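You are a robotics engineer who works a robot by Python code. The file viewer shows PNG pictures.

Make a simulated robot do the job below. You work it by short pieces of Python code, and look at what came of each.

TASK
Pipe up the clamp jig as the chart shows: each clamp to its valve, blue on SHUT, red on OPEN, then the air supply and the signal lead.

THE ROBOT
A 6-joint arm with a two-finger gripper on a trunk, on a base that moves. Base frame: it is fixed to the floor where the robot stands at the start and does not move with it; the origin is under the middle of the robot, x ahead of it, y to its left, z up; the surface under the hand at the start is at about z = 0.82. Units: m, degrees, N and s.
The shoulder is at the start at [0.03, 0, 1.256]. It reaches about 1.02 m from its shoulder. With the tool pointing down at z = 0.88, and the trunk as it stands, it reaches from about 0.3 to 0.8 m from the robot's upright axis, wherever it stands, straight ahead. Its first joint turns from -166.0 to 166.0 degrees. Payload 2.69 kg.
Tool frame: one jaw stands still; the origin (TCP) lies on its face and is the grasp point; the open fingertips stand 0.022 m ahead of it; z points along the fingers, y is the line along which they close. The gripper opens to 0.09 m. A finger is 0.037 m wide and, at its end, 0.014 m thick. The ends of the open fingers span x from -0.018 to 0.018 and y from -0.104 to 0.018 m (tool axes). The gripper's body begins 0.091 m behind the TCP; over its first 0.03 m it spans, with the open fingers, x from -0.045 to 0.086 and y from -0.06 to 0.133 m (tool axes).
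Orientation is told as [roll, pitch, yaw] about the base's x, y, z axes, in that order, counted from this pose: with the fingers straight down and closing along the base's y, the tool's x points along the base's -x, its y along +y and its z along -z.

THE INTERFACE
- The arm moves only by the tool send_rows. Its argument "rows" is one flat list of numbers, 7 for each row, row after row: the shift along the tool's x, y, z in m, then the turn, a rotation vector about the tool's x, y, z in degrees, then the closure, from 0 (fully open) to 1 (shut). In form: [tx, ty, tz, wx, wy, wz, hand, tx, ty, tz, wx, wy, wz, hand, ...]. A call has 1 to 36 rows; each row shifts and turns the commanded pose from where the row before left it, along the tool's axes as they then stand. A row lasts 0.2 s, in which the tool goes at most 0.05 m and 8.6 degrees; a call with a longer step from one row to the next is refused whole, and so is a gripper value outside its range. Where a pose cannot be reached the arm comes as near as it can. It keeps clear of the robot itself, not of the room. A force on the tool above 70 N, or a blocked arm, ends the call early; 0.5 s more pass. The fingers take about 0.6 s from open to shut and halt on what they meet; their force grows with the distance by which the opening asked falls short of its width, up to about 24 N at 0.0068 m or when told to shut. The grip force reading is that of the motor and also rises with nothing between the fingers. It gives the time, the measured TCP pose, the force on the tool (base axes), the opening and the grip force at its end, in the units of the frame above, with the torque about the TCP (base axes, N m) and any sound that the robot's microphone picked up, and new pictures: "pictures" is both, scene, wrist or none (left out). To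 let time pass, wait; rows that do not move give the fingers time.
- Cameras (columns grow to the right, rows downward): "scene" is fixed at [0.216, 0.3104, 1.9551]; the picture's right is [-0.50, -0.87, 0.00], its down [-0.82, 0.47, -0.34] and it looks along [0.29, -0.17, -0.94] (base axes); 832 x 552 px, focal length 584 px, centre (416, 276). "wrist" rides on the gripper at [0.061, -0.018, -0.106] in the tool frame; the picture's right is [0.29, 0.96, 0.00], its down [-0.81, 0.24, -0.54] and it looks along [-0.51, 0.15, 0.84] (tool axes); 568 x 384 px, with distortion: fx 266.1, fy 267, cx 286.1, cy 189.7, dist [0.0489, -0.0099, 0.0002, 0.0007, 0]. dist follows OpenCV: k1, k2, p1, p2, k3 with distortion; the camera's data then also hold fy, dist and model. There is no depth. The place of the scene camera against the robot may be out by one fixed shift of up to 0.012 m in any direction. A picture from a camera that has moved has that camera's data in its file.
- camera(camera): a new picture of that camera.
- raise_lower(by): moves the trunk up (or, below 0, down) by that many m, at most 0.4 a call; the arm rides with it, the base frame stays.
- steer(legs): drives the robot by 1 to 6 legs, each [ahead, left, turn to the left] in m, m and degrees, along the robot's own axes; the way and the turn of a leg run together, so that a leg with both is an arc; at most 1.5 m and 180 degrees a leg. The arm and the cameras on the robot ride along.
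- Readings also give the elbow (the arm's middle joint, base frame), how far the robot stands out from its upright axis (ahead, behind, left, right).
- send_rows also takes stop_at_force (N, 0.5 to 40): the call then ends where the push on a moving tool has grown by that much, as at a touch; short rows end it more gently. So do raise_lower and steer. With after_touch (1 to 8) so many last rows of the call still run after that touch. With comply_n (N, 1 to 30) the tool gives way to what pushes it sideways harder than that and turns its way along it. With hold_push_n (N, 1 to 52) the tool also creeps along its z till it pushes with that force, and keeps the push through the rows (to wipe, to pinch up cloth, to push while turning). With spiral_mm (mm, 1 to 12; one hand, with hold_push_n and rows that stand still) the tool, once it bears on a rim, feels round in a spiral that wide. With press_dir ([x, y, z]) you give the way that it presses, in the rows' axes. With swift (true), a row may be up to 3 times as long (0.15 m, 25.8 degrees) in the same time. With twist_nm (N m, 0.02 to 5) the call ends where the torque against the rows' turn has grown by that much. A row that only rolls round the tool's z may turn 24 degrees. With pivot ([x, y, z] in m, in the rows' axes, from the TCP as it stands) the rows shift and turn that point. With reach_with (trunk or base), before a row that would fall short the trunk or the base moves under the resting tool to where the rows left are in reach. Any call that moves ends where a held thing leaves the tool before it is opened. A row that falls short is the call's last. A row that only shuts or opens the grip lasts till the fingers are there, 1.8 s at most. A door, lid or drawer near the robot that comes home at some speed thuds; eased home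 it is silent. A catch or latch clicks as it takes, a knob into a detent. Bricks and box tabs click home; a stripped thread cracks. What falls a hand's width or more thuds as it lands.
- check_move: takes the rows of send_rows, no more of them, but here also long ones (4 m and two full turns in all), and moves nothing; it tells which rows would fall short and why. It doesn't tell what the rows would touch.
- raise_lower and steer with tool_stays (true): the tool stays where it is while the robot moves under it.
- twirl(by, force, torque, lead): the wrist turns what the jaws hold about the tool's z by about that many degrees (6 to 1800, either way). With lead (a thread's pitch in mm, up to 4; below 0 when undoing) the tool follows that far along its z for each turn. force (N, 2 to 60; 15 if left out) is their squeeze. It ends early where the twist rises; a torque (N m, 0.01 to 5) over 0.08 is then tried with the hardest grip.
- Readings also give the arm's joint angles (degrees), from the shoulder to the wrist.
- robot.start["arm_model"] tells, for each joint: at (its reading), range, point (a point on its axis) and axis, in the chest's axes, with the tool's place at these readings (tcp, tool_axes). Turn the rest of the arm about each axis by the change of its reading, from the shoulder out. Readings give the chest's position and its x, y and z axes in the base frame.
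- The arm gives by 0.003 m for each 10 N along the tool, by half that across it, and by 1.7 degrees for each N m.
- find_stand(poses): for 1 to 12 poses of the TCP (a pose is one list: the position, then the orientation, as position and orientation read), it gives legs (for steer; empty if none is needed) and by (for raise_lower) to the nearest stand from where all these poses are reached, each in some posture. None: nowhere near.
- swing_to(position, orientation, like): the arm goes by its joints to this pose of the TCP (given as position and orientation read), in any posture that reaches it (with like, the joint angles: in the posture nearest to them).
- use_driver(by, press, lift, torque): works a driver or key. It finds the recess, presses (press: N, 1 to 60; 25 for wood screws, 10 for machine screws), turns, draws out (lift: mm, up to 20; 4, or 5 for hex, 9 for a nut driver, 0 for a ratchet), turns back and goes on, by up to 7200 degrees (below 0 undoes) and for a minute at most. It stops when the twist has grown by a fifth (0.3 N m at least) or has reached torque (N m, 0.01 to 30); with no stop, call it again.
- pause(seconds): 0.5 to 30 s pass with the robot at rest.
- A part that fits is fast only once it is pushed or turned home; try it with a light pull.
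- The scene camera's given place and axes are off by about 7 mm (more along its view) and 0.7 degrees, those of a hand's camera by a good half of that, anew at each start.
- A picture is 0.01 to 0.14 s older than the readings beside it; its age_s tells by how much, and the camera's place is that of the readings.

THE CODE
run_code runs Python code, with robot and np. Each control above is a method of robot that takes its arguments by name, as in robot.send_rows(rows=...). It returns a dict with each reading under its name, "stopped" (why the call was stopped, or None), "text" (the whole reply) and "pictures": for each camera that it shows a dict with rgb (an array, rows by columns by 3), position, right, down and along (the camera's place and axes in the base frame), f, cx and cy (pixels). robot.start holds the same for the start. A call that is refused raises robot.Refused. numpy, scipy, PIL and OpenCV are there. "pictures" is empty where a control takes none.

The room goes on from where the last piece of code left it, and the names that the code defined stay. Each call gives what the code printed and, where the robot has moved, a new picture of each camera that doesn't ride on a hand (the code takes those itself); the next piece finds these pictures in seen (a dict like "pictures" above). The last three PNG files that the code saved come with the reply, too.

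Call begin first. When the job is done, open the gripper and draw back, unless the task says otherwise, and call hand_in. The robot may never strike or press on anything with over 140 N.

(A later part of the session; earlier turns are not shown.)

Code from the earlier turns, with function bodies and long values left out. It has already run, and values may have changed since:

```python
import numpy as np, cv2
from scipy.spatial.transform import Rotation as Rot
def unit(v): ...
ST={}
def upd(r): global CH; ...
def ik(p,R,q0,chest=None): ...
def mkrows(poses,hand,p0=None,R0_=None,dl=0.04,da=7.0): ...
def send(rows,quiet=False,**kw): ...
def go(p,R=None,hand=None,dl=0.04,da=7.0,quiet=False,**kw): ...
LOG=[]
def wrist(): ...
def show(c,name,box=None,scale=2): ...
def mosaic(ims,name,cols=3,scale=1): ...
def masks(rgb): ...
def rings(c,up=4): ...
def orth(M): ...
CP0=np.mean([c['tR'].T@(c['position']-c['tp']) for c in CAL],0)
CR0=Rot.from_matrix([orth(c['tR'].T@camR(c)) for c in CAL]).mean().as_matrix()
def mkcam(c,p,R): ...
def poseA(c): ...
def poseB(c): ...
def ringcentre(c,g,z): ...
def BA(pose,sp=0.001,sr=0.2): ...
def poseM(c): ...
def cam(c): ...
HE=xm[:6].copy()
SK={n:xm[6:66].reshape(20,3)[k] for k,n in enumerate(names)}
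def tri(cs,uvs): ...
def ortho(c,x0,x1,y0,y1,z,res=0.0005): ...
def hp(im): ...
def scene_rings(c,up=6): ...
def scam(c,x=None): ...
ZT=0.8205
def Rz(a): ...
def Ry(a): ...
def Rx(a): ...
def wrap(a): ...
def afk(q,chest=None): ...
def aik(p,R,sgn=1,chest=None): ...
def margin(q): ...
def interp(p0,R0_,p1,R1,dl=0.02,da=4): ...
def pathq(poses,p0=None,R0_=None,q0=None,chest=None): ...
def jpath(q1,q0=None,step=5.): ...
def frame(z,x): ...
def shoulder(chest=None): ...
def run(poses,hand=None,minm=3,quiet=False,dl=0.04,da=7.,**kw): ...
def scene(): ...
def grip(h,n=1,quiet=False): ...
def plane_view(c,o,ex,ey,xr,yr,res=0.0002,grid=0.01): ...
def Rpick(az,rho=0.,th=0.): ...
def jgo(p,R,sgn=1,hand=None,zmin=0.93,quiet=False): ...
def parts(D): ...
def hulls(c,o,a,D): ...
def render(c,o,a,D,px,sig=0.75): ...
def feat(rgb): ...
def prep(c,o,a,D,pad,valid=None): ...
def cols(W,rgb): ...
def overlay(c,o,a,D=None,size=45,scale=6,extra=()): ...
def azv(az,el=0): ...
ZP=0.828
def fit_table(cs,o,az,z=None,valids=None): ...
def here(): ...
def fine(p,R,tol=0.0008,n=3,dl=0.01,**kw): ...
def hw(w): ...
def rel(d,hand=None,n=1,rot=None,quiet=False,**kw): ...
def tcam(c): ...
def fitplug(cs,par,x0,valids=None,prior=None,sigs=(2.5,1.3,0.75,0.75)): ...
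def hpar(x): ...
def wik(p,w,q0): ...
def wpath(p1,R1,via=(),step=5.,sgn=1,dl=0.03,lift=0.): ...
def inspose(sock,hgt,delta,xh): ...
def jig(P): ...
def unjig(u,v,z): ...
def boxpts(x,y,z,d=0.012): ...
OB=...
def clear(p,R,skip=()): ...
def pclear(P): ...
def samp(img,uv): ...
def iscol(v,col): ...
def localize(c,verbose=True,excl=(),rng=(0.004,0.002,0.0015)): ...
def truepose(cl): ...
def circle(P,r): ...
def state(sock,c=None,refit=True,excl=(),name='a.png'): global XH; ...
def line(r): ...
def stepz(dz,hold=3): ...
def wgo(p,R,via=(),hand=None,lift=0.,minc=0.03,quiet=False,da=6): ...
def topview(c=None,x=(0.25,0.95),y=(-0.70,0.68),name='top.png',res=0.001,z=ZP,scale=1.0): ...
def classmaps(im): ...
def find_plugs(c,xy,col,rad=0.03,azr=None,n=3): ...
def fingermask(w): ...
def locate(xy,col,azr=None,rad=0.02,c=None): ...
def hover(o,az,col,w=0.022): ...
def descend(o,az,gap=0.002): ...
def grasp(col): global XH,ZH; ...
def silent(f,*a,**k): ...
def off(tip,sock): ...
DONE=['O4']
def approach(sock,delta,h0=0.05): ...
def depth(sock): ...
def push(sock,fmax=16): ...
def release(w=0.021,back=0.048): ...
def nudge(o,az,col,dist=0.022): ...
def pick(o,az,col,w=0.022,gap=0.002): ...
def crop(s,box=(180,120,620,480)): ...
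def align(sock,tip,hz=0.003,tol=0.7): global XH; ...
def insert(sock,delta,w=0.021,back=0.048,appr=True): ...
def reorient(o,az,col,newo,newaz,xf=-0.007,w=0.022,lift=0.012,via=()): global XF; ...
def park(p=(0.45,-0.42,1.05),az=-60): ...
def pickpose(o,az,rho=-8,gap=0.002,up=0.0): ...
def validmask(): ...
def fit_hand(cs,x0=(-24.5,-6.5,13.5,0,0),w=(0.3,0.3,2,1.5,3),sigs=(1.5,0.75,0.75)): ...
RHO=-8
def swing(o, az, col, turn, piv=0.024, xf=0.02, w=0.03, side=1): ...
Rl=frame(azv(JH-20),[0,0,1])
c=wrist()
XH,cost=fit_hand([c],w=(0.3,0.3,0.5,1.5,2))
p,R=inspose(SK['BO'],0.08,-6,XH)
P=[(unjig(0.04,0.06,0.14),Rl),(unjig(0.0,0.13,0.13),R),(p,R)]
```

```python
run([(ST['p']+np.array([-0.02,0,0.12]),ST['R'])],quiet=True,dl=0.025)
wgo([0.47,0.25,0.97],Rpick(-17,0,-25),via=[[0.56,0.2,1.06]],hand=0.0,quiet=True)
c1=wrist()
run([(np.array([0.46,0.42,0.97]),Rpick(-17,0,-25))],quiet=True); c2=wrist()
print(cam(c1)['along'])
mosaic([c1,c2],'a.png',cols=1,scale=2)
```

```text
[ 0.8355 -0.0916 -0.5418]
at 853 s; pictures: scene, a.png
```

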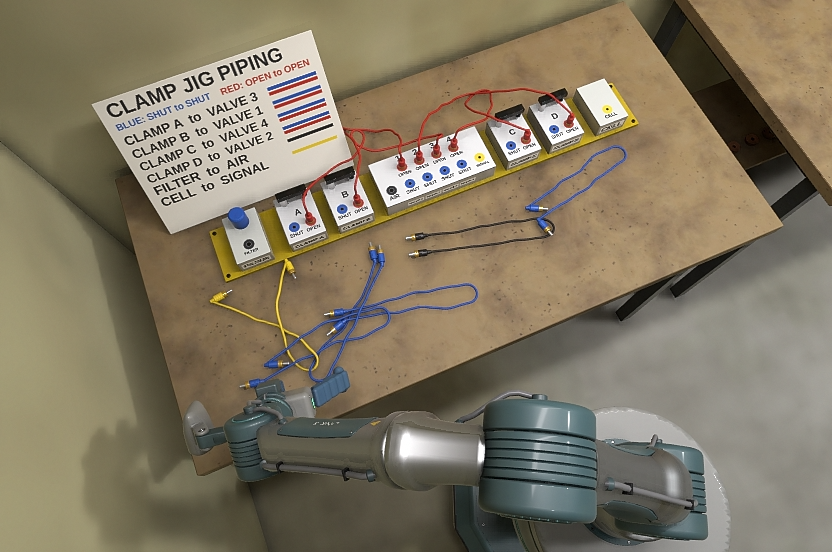

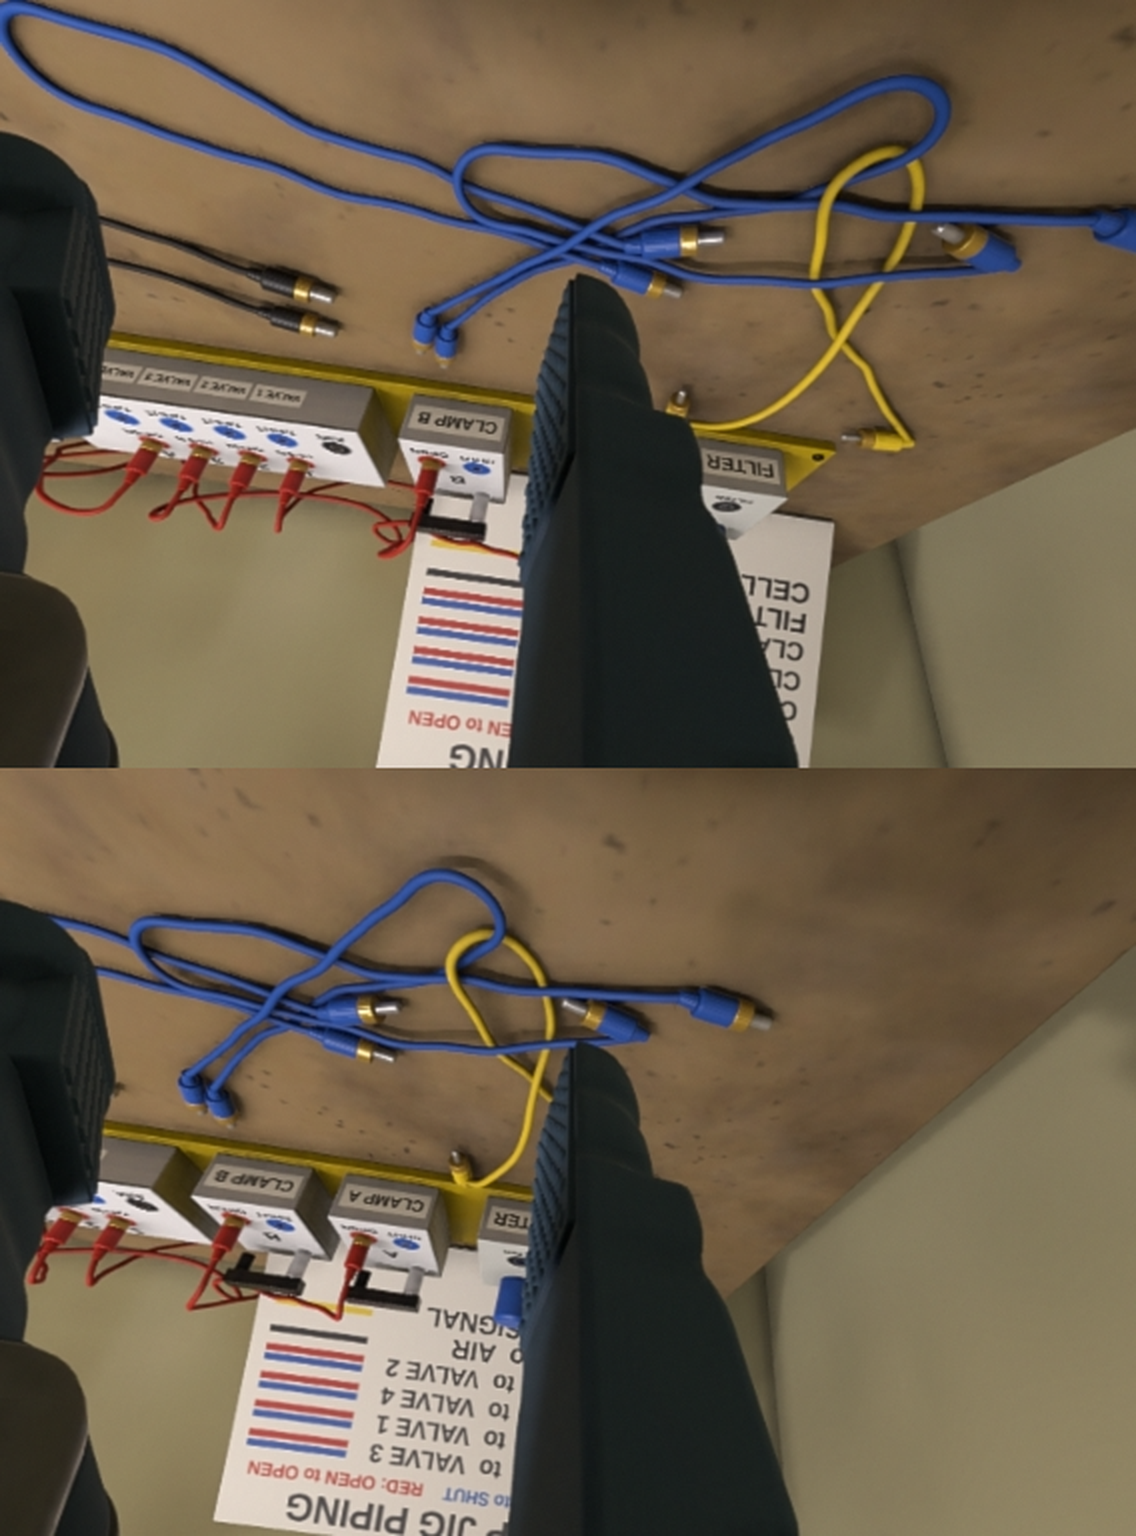

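```python
def hookdown(xy,az,w=0.0):
    # fixed fingertip centre placed at xy; az as for a plug (finger's wide side along az)
    R=Rpick(az,0); p=np.array([xy[0],xy[1],ZT+0.022])-R@np.array([0,0.007,0])
    wgo(p+[0,0,0.09],R,hand=hw(w),quiet=True); run([(p+[0,0,0.03],R)],quiet=True,dl=0.02); c=wrist()
    return p,R,c
def touchdown(p,R):
    fine(p+[0,0,0.016],R,tol=0.0012,n=2)
    r=rel([0,0,p[2]-ST['p'][2]-0.005],n=12,stop_at_force=3,quiet=True); e=ST['p'][2]-(ZT+0.022); print('touch',round(e*1000,1))
    rel([0,0,0.002],quiet=True); return e
s=scene(); topview(s,x=(0.38,0.68),y=(-0.1,0.3),res=0.0005,z=0.823)
p,R,c=hookdown([0.487,0.04],-105); show(c,'a.png',scale=1.2)
```

```text
at 861 s; pictures: scene, top.png, a.png
```

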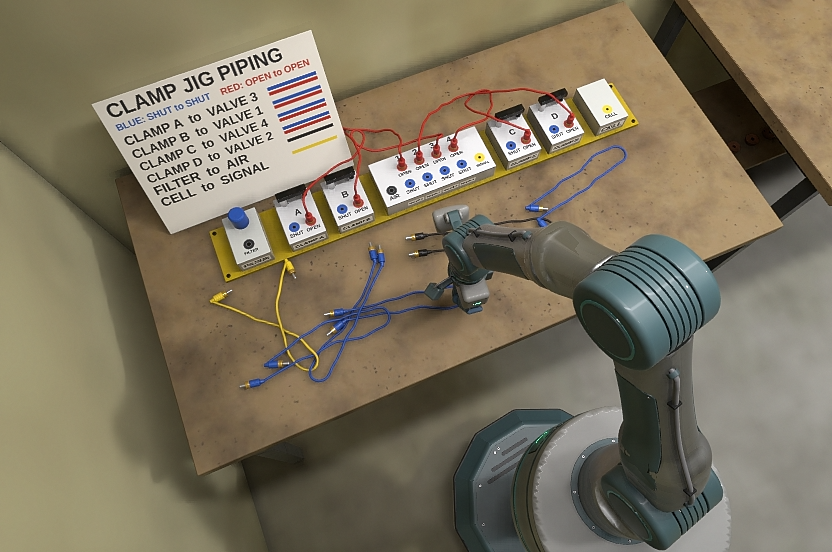

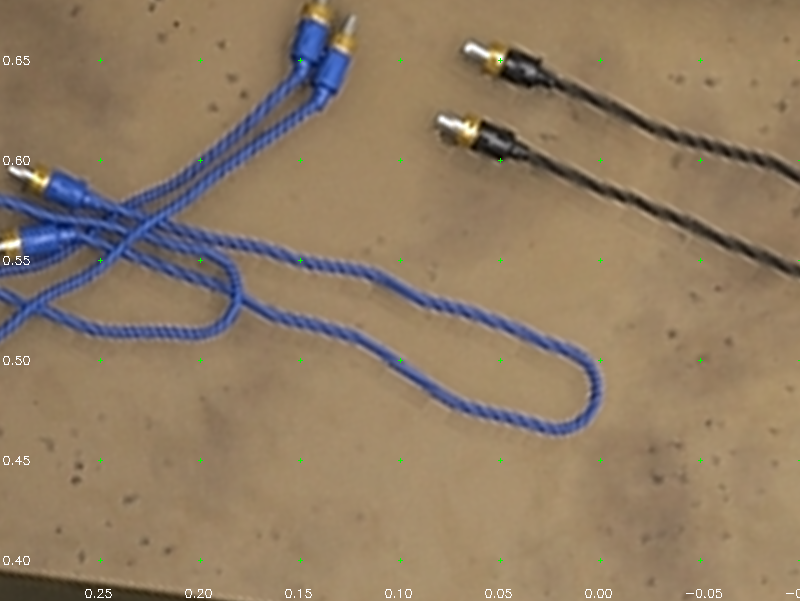

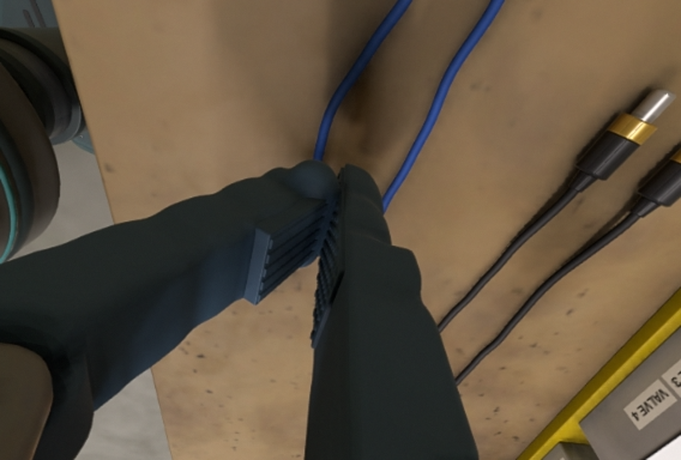

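```python
p=p+[0.005,0,0]; e=touchdown(p,R); ss=[]; BX=(200,200,560,420)
if e<0.002:
    z=ST['p'][2]
    for xy in ([0.465,-0.05],[0.45,-0.13],[0.44,-0.21]):
        run([(np.array([xy[0],xy[1],ZT+0.0242]),R)],dl=0.008,stop_at_force=8); ss.append(crop(scene(),BX))
        if ST['r']['stopped']: break
    mosaic(ss,'a.png',scale=1.5)
```

```text
t 865.0 p [0.4843, 0.0415, 0.8415] F [0.5, 0.1, 0.7] T [0.04, -0.02, 0.02] w 0.0 ["stopped in row 12: the force on the tool changed by as much as was asked; the commanded pose now lies on the row's line, as far along as the tool got"]
touch -1.0
t 869.5 p [0.4644, -0.0485, 0.845] F [-0.2, 0.6, 1.3] T [-0.01, -0.03, -0.02] w 0.0 []
t 874.1 p [0.4507, -0.1309, 0.8465] F [0.2, -0.1, 0.1] T [0.02, 0.02, 0.01] w 0.0 []
t 878.3 p [0.4407, -0.2117, 0.8447] F [1.1, 3.0, 3.5] T [0.02, -0.01, 0.0] w 0.0 []
at 879 s; pictures: scene, a.png
```

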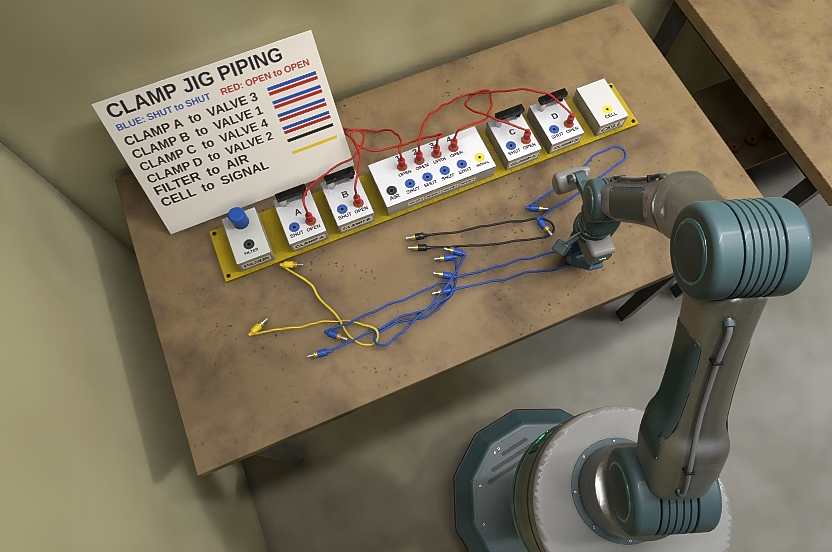

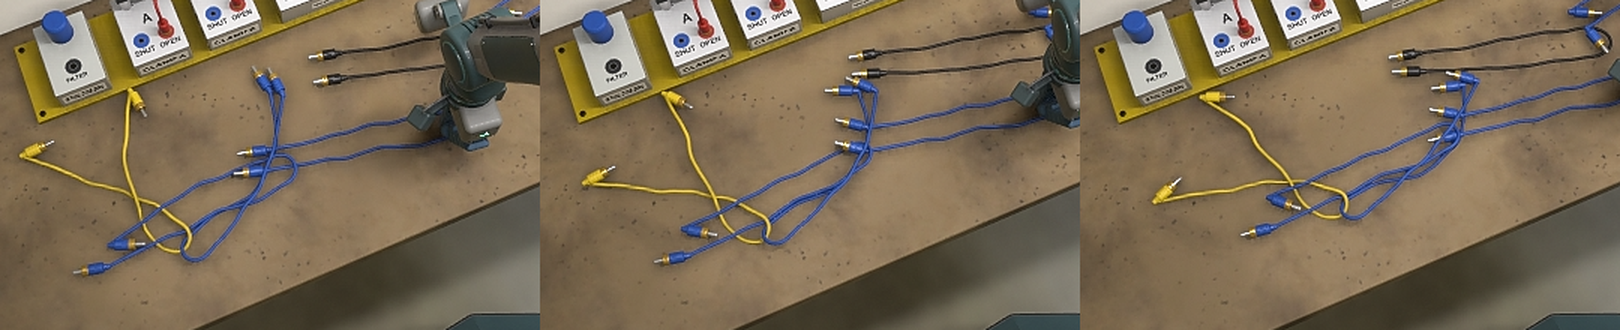

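```python
rel([0,0.004,0.001],quiet=True); rel([0,0,0.05],n=5)
def toplook(xy,h=0.13,az=-17,lat=0.035):
    R=Rpick(az,0,25)
    if cam_along(R)[2]>-0.9: R=Rpick(az,0,-25)
    cpos=CP0+HE[:3]; d=R@(CR0@unit([-0.22,-0.22,1]))
    tgt=np.array([xy[0],xy[1],ZP]); cp=tgt-d*(h+0.11)/abs(d[2])
    return cp-R@cpos,R
def cam_along(R): return R@CR0[:,2]
p,R=toplook([0.55,0.07],0.09); print(p,cam_along(R))
wgo(p,R,hand=0.0,lift=0.05,quiet=True); c1=wrist()
p,R=toplook([0.54,0.27],0.09); run([(p,R)],quiet=True); c2=wrist()
mosaic([c1,c2],'a.png',cols=1,scale=2.2)
```

```text
t 885.2 p [0.4394, -0.2056, 0.8942] F [0.1, 0.1, 0.5] T [0.02, 0.02, -0.02] w 0.0 []
[0.5807 0.0958 0.9063] [ 0.149   0.1154 -0.9821]
at 893 s; pictures: scene, a.png
```

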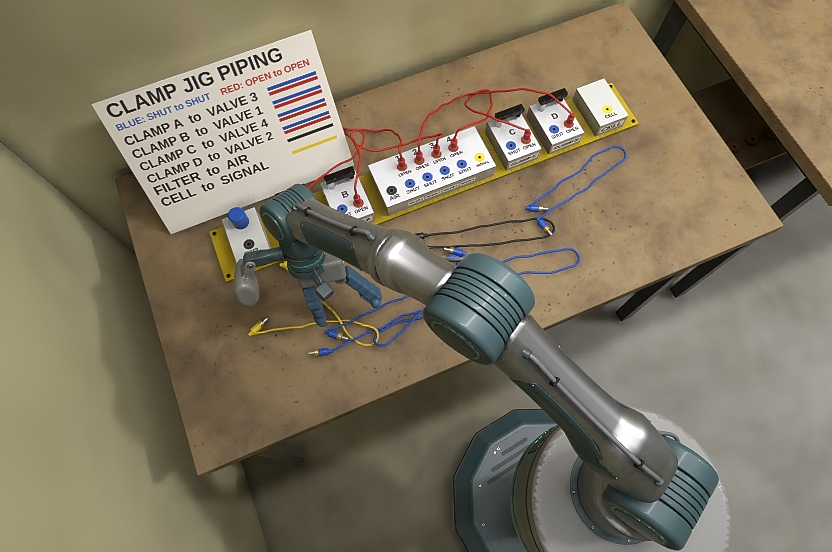

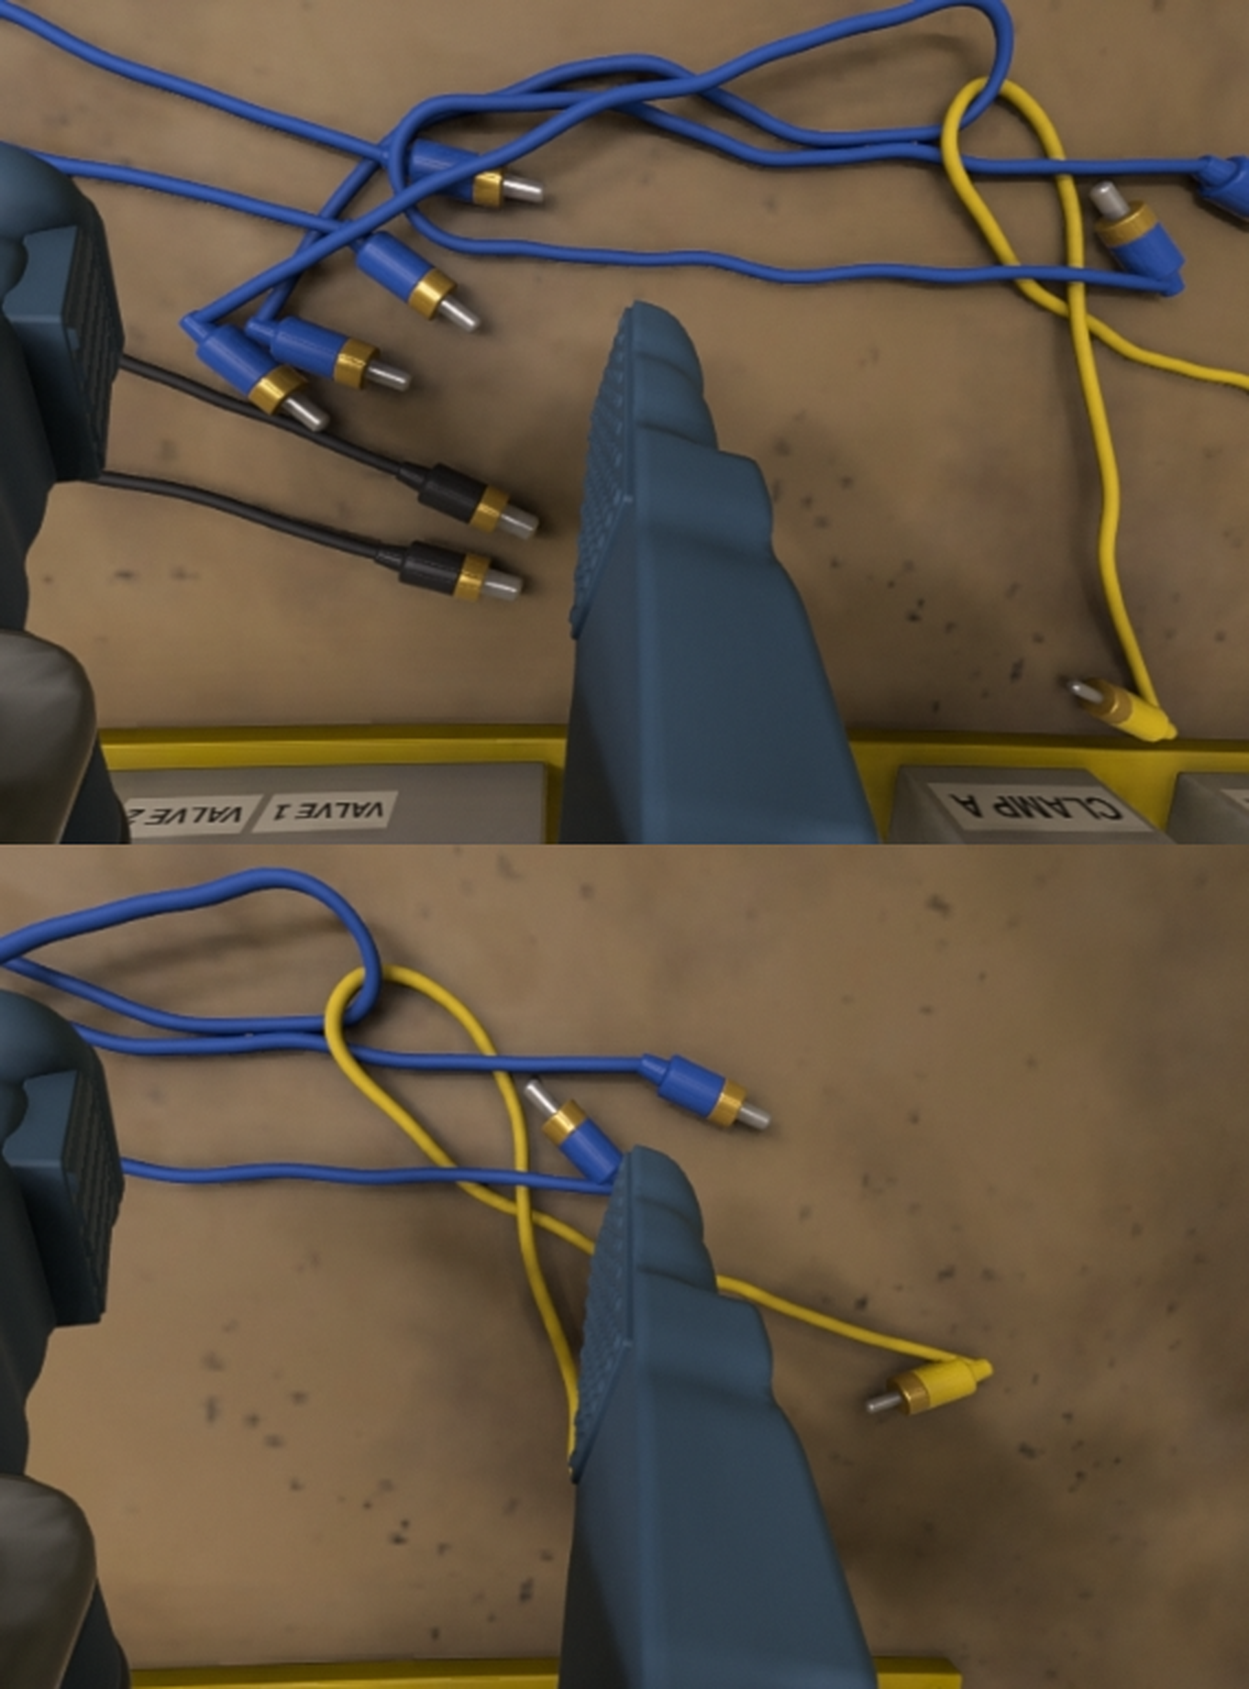

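```python
P1,P2=c1,c2
p,R=toplook([0.54,-0.22],0.10); run([(ST['p']+[0,0,0.04],ST['R']),(p+[0,0,0.03],R),(p,R)],quiet=True); c=wrist()
topview(cam(c),x=(0.42,0.66),y=(-0.34,-0.10),res=0.0003)
print(find_plugs(cam(c),(0.54,-0.21),'b',0.06))
```

```text
clock: 897.4
position: [0.5733, -0.1967, 0.9115]
orientation: [0.3, 25.2, -16.7]
force: [-0.5, 0.4, 1.1]
wrist_torque: [0.0, 0.01, 0.04]
width: 0.0898
gripper_force: 0.0
joint angles: [19.5, 49.4, 0.0, 71.9, -0.9, 83.6, -2.5]
elbow: [0.3446, -0.1125, 1.2929]
joints allow a turn about the tool's z of: [170.0, -170.0]
trunk travel left (down, up): [-0.126, 0.414]
robot x, y, heading: [-0.0022, -0.0021, 0.0]
stands out: [0.731, 0.27, 0.27, 0.304]
chest position: [0.0043, -0.0012, 1.0572]
chest axes: [[1.0, 0.0, -0.0037], [0.0001, 1.0, 0.0011], [0.0037, -0.0011, 1.0]]
Traceback (most recent call last):
  File "code77", line 3, in <module>
    p,R=toplook([0.54,-0.22],0.10); run([(ST['p']+[0,0,0.04],ST['R']),(p+[0,0,0.03],R),(p,R)],quiet=True); c=wrist()
                                    ~~~^^^^^^^^^^^^^^^^^^^^^^^^^^^^^^^^^^^^^^^^^^^^^^^^^^^^^^^^^^^^^^^^^^
  File "code12", line 10, in run
    if (e>0.006 or ea>2) and not r['stopped']: print(r['text']); raise RuntimeError(f'fell short {e} {ea}')
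                                                                 ^^^^^^^^^^^^^^^^^^^^^^^^^^^^^^^^^^^^^^^^^^
RuntimeError: fell short 0.006147074415979996 0.37900358013210184
at 897 s; pictures: scene
```

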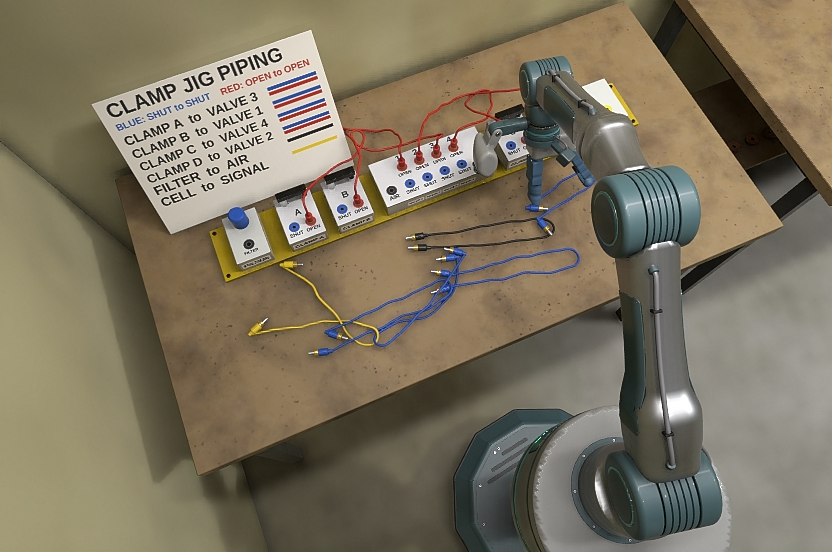

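```python
def run(poses,hand=None,minm=3,quiet=False,dl=0.04,da=7.,**kw):
    Q,m=pathq(poses)
    if m<minm: raise RuntimeError(f'path margin {m}')
    r=send(mkrows(poses,ST['hand'] if hand is None else hand,dl=dl,da=da),quiet=quiet,**kw)
    e=np.linalg.norm(ST['p']-poses[-1][0]); ea=np.degrees(Rot.from_matrix(ST['R'].T@poses[-1][1]).magnitude())
    if (e>0.009 or ea>2) and not r['stopped']: print(r['text']); raise RuntimeError(f'fell short {e} {ea}')
    return r
c=wrist()
topview(cam(c),x=(0.42,0.66),y=(-0.34,-0.10),res=0.0003)
print(find_plugs(cam(c),(0.54,-0.21),'b',0.06))
```

```text
[(array([ 0.5643, -0.22  ,  0.828 ]), -126.0, 1.55), (array([ 0.5146, -0.199 ,  0.828 ]), -180.0, 1.49), (array([ 0.5195, -0.2102,  0.828 ]), -132.0, 1.01)]
at 897 s; pictures: top.png
```

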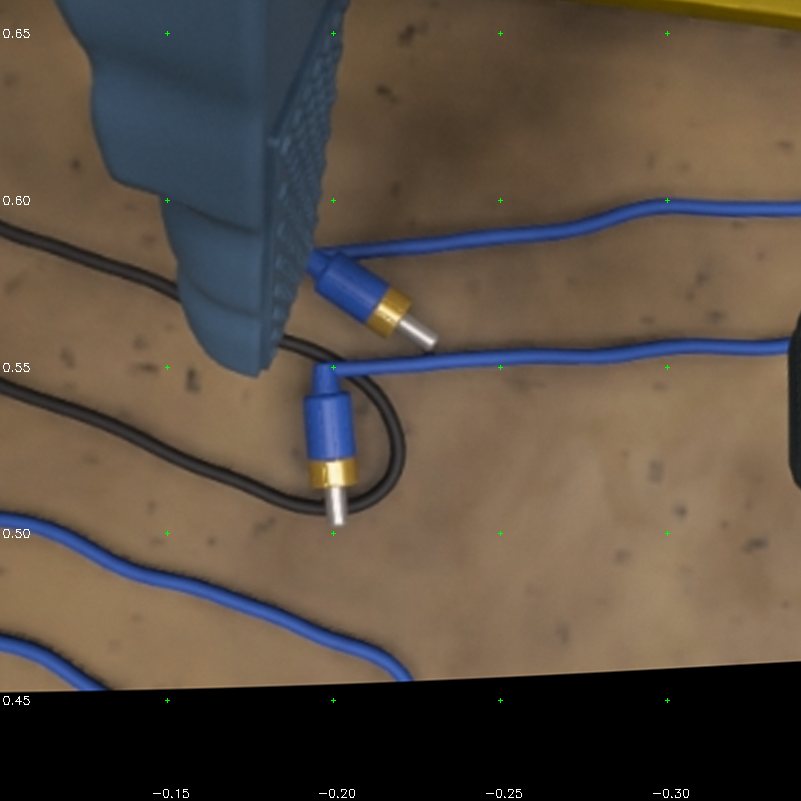

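```python
run([(ST['p']+[0,0,0.05],ST['R'])],quiet=True)
s=scene(); 
p,R,c=hookdown([0.592,-0.425],-92); show(c,'b.png',scale=1)
topview(cam(c),x=(0.54,0.66),y=(-0.48,-0.32),res=0.0003,z=0.823)
```

```text
at 905 s; pictures: scene, b.png, top.png
```

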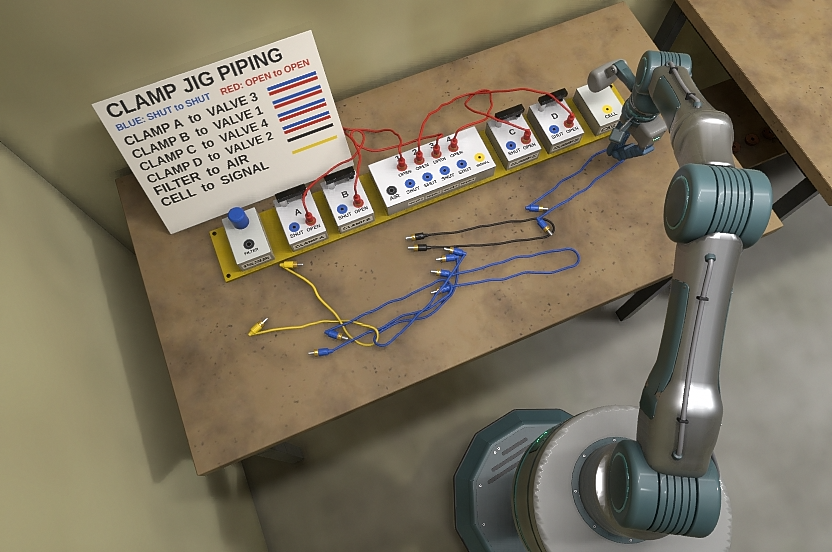

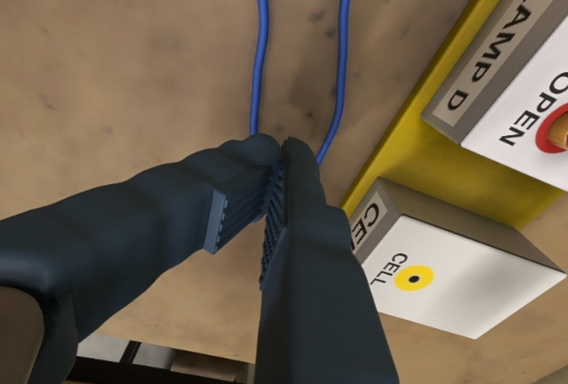

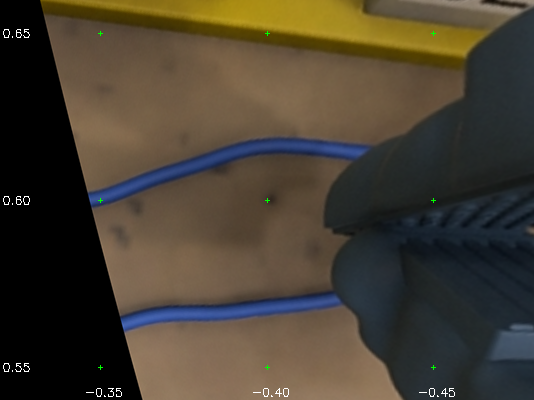

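```python
OB0=list(OB)
def upob():
    global OB
    OB=OB0+[(jig(SK[n])[0]-.008,jig(SK[n])[0]+.008,jig(SK[n])[1]-.008,jig(SK[n])[1]+.008,0.036) for n in DONE]
upob(); print(DONE,clear(p,R,['fing']))
p=p+[0,-0.004,0]; e=touchdown(p,R); ss=[]; BX=(400,100,760,320)
if e<0.002:
    for xy in ([0.565,-0.50],[0.53,-0.57]):
        run([(np.array([xy[0],xy[1],ZT+0.0238]),R)],dl=0.008,stop_at_force=6); ss.append(crop(scene(),BX))
        if ST['r']['stopped']: break
    mosaic(ss,'a.png',scale=1.8,cols=2)
```

```text
['O4', 'CO', 'O3', 'AO', 'O2', 'DO', 'O1', 'BO'] (np.float64(0.0152), ('side', 2))
t 908.4 p [0.5841, -0.4296, 0.8431] F [-0.4, -1.1, 1.3] T [-0.05, 0.01, -0.02] w 0.0003 ["stopped in row 11: the force on the tool changed by as much as was asked; the commanded pose now lies on the row's line, as far along as the tool got"]
touch 0.6
t 912.3 p [0.5659, -0.5002, 0.8452] F [-0.1, 0.8, 0.0] T [0.0, -0.04, 0.01] w 0.0003 []
t 916.5 p [0.5303, -0.57, 0.8469] F [1.5, 2.3, 4.1] T [0.02, -0.03, -0.03] w 0.0003 []
at 917 s; pictures: scene, a.png
```

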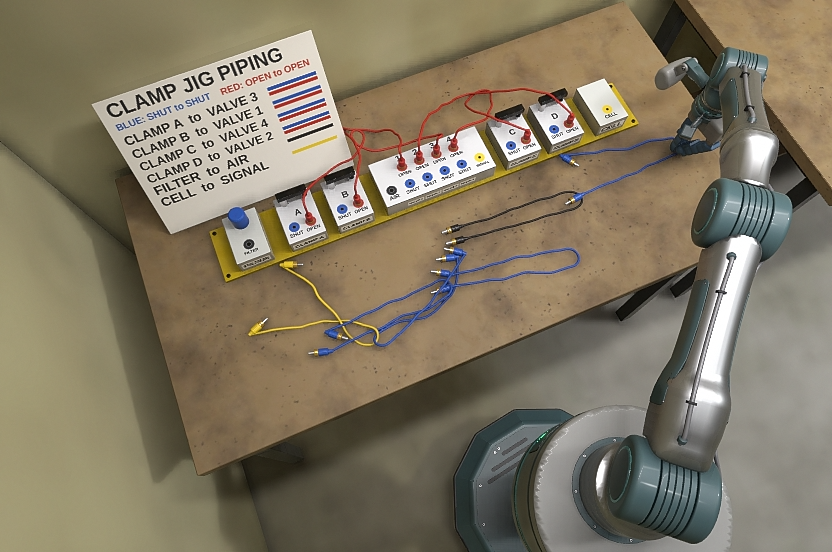

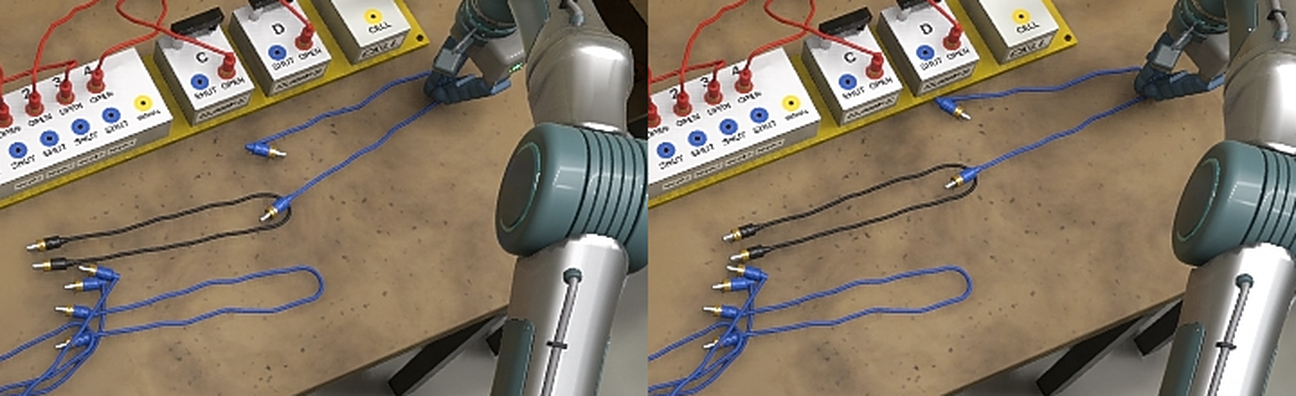

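```python
rel([0.001,0.005,0.002],quiet=True); rel([0,0,0.08],n=5)
p,R=toplook([0.55,-0.29],0.11,az=70); wgo(p,R,hand=0.0,lift=0.03,quiet=True); c=wrist()
topview(cam(c),x=(0.46,0.70),y=(-0.40,-0.16),res=0.0003)
print(find_plugs(cam(c),(0.54,-0.27),'b',0.04),find_plugs(cam(c),(0.63,-0.33),'b',0.04))
```

```text
t 918.5 p [0.5328, -0.5681, 0.9292] F [0.1, 0.9, 0.5] T [0.03, -0.03, 0.0] w 0.0003 []
[(array([ 0.5485, -0.2818,  0.828 ]), 90.0, 1.66), (array([ 0.5597, -0.2867,  0.828 ]), 42.0, 0.96), (array([ 0.5373, -0.2867,  0.828 ]), 132.0, 0.94)] [(array([ 0.6224, -0.3446,  0.828 ]), -156.0, 1.8), (array([ 0.6616, -0.339 ,  0.828 ]), -6.0, 1.66), (array([ 0.6623, -0.3264,  0.828 ]), 30.0, 1.47)]
at 928 s; pictures: scene, top.png
```

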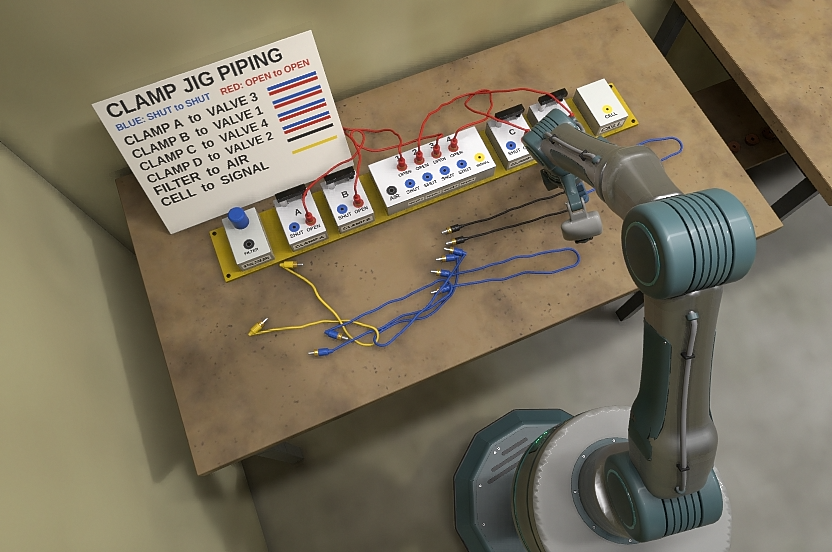

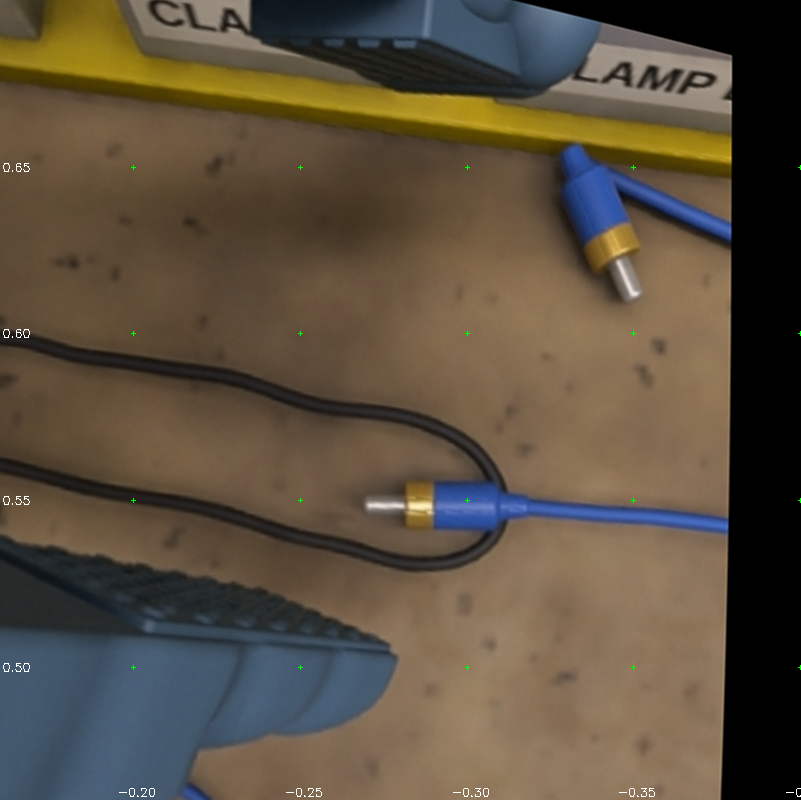

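```python
def revpose(o,az,rho,xf,gap=0.002,up=0.):
    # reversed grasp: camera on the pin side; xf = how far the collar face lies ahead of the finger's middle
    R=Rpick(az+180,rho); h=0.0075/np.tan(np.radians((90+rho)/2))
    p=np.array(o)-R@np.array([xf,-0.0073,0.022-h])
    return p+np.cross([0,0,1],azv(az+180))*gap+[0,0,up],R
def fwdpose(o,az,rho,xf,gap=0.002,up=0.):
    R=Rpick(az,rho); h=0.0075/np.tan(np.radians((90+rho)/2))
    p=np.array(o)-R@np.array([-xf,-0.0073,0.022-h])
    return p+np.cross([0,0,1],azv(az))*gap+[0,0,up],R
def grab(o,az,col,rev=False,rho=-8,xf=0.007,w=0.022,gap=0.002,tol=0.003):
    pose=revpose if rev else fwdpose; o=np.array([o[0],o[1],ZP])
    p,R=pose(o,az,rho,xf,0.004,0.03); print('clear',clear(*pose(o,az,rho,xf),['fing']))
    wgo(p+[0,0,0.05],R,hand=hw(w),quiet=True,minc=0.008,lift=0.02); run([(p,R)],quiet=True,dl=0.02)
    o,az=locate(o,col,(az-24,az+24),0.01); o1=ST['ov']
    pm,Rm=poseM(LOG[-1]); p,R=pose(o,az,rho,xf,gap,0.016)
    send(mkrows([(p,R)],ST['hand'],p0=pm,R0_=Rm,dl=0.007,da=4),quiet=True)
    c=wrist(); pm,Rm=poseM(c); o,az,cost=fit_table([cam(c)],o,az,valids=[fingermask(ST['r']['width'])])
    p,R=pose(o,az,rho,xf,gap,0); e=p-pm
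    if np.linalg.norm(e[:2])>0.0007: rel([e[0],e[1],0],quiet=True)
    r=silent(rel,[0,0,e[2]-0.007],n=int(-(e[2]-0.007)/0.0015),stop_at_force=3); e=ST['p'][2]-p[2]; print('touch mm',round(e*1000,1))
    if e>tol: show(wrist(),'a.png',scale=1.5); raise RuntimeError('touched early')
    rel([0,0,0.0008],quiet=True); silent(grip,1.0,2); rel([0,0,0.015],n=3,quiet=True); print('width',ST['r']['width'])
    c=wrist(); mosaic([o1[::2,::2],cv2.resize(c['rgb'][90:270,170:350],(300,300),interpolation=cv2.INTER_CUBIC)],'a.png',cols=2,scale=1.3)
    ST['held']=(pose,rho,xf); return o,az
def carry(pts,dl=0.012):
    pose,rho,xf=ST['held']
    return run([pose(np.array([v[0],v[1],ZP]),v[2],rho,xf,0,v[3]) for v in pts],dl=dl,da=5,quiet=True)
def setdown(xy,az):
    carry([(xy[0],xy[1],az,0.012)])
    silent(rel,[0,0,-0.017],n=8,stop_at_force=3); rel([0,0,0.001],quiet=True); print('set down at z',ST['p'][2])
    grip(hw(0.026),2,quiet=True); y=ST['R'][:,1].copy(); y[2]=0; rel(y*0.002,quiet=True); rel([0,0,0.05],n=4,quiet=True)
o,az=grab([0.6224,-0.3446],-158,'b',rev=True,rho=-2,xf=0.004)
```

```text
clear (np.float64(0.0269), ('body', 10))
plug [ 0.6218 -0.3452  0.828 ] -156.9 score 1.39 cost 0.13
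touch mm 1.1
width 0.0095
at 939 s; pictures: scene, a.png
```

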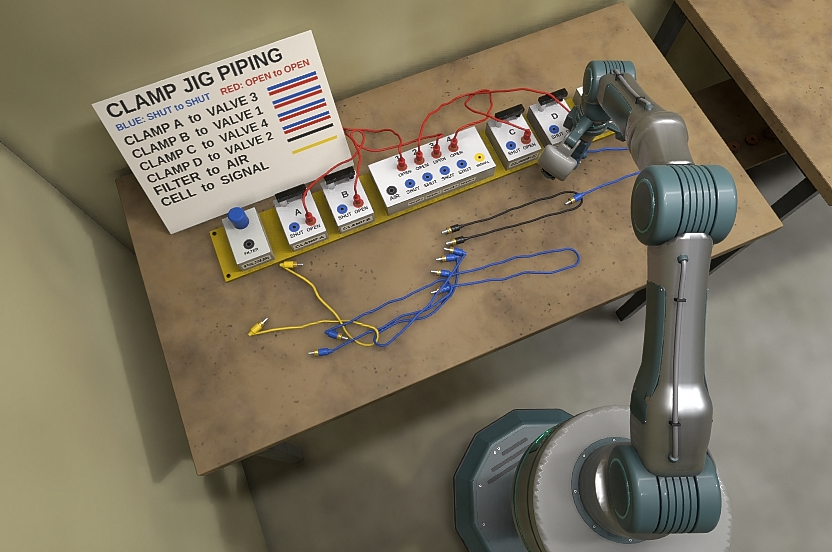

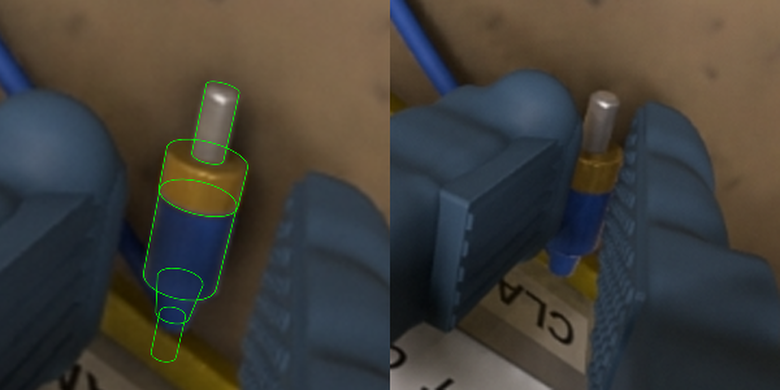

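```python
carry([(0.58,-0.345,-165,0.04),(0.50,-0.34,-210,0.05),(0.455,-0.335,-245,0.03)])
setdown([0.455,-0.335],-245)
s=park((0.50,-0.05,1.05),-20); topview(s,x=(0.28,0.72),y=(-0.68,-0.1),res=0.0007); print(find_plugs(s,(0.455,-0.335),'b',0.04))
```

```text
set down at z 0.844
[]
at 954 s; pictures: scene, top.png
```

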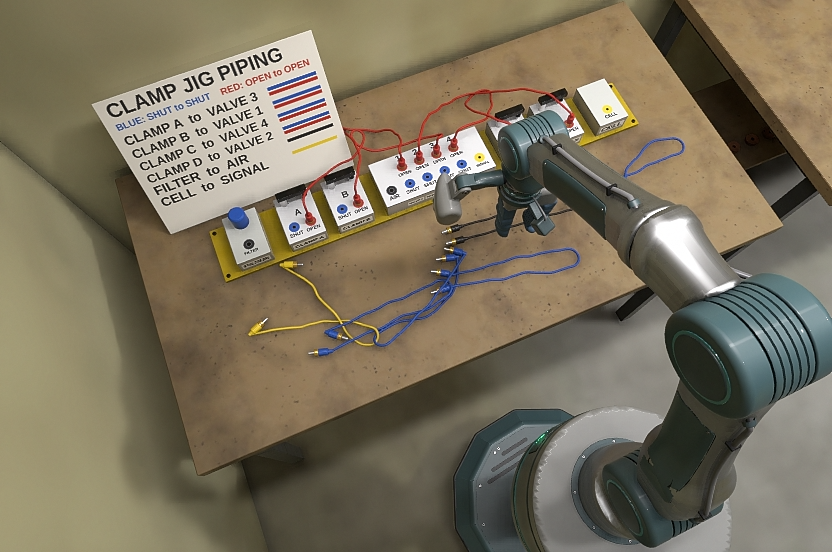

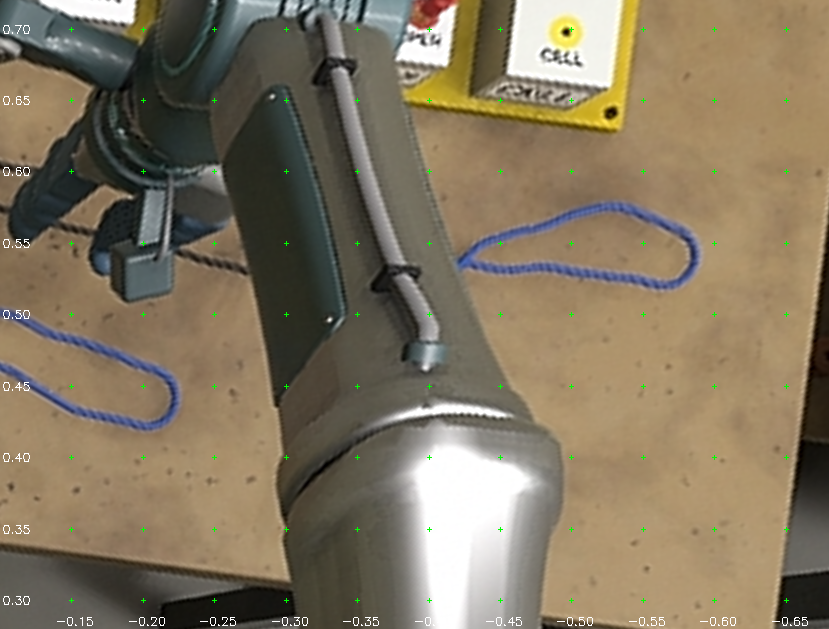

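```python
p,R=pickpose(np.array([0.455,-0.335,ZP]),112,RHO,0.006,0.08); wgo(p,R,hand=hw(0.03),quiet=True)
o,az=locate(np.array([0.455,-0.335]),'b',rad=0.04); show(LOG[-1],'a.png',scale=1.3)
```

```text
plug [ 0.4537 -0.3336  0.828 ] 116.8 score 1.78 cost 0.08
at 961 s; pictures: scene, a.png
```

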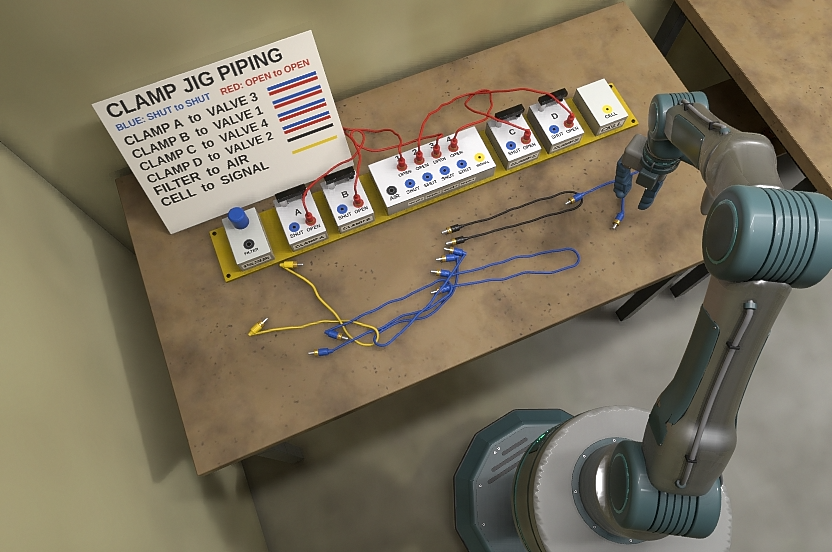

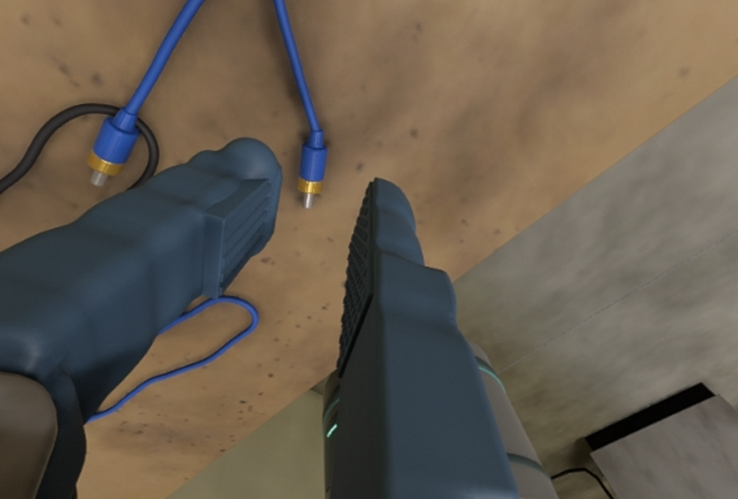

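```python
pick(o,az,'b')
run([(np.array([0.50,-0.36,1.0]),Rpick(100,0)),(np.array([0.53,-0.34,1.12]),Rpick(90,0))],dl=0.015,quiet=True)
Rl=frame(azv(-62),[0,0,1]); ss=[]; BX=(440,40,832,360)
wgo([0.53,-0.29,1.30],Rl,quiet=True); ss.append(crop(scene(),BX))
run([(np.array([0.53,-0.27,1.48]),Rl)],dl=0.01); ss.append(crop(scene(),BX))
mosaic(ss,'b.png',scale=1.3,cols=2)
```

```text
plug [ 0.4543 -0.3333  0.828 ] 116.5 score 1.53 cost 0.14
err before descent [  0.9  -0.2 -14.8]
t 967.0 p [0.4581, -0.3586, 0.8426] F [0.4, 0.6, 2.8] T [0.01, 0.01, 0.01] w 0.0217 ["stopped in row 13: the force on the tool changed by as much as was asked; the commanded pose now lies on the row's line, as far along as the tool got"]
touch height mm 0.3
t 968.1 p [0.4577, -0.3587, 0.8424] F [-0.5, 0.0, -0.9] T [-0.03, -0.01, 0.0] w 0.0108 ['mean force: [-0.22, -0.01, 0.16]']
hand [-26.2   -5.69  15.98   1.05   0.7 ] 0.24 w 0.0108
t 985.0 p [0.5274, -0.2704, 1.4792] F [0.5, -0.3, -0.2] T [-0.01, 0.02, 0.02] w 0.0105 []
at 986 s; pictures: scene, a.png, b.png
```

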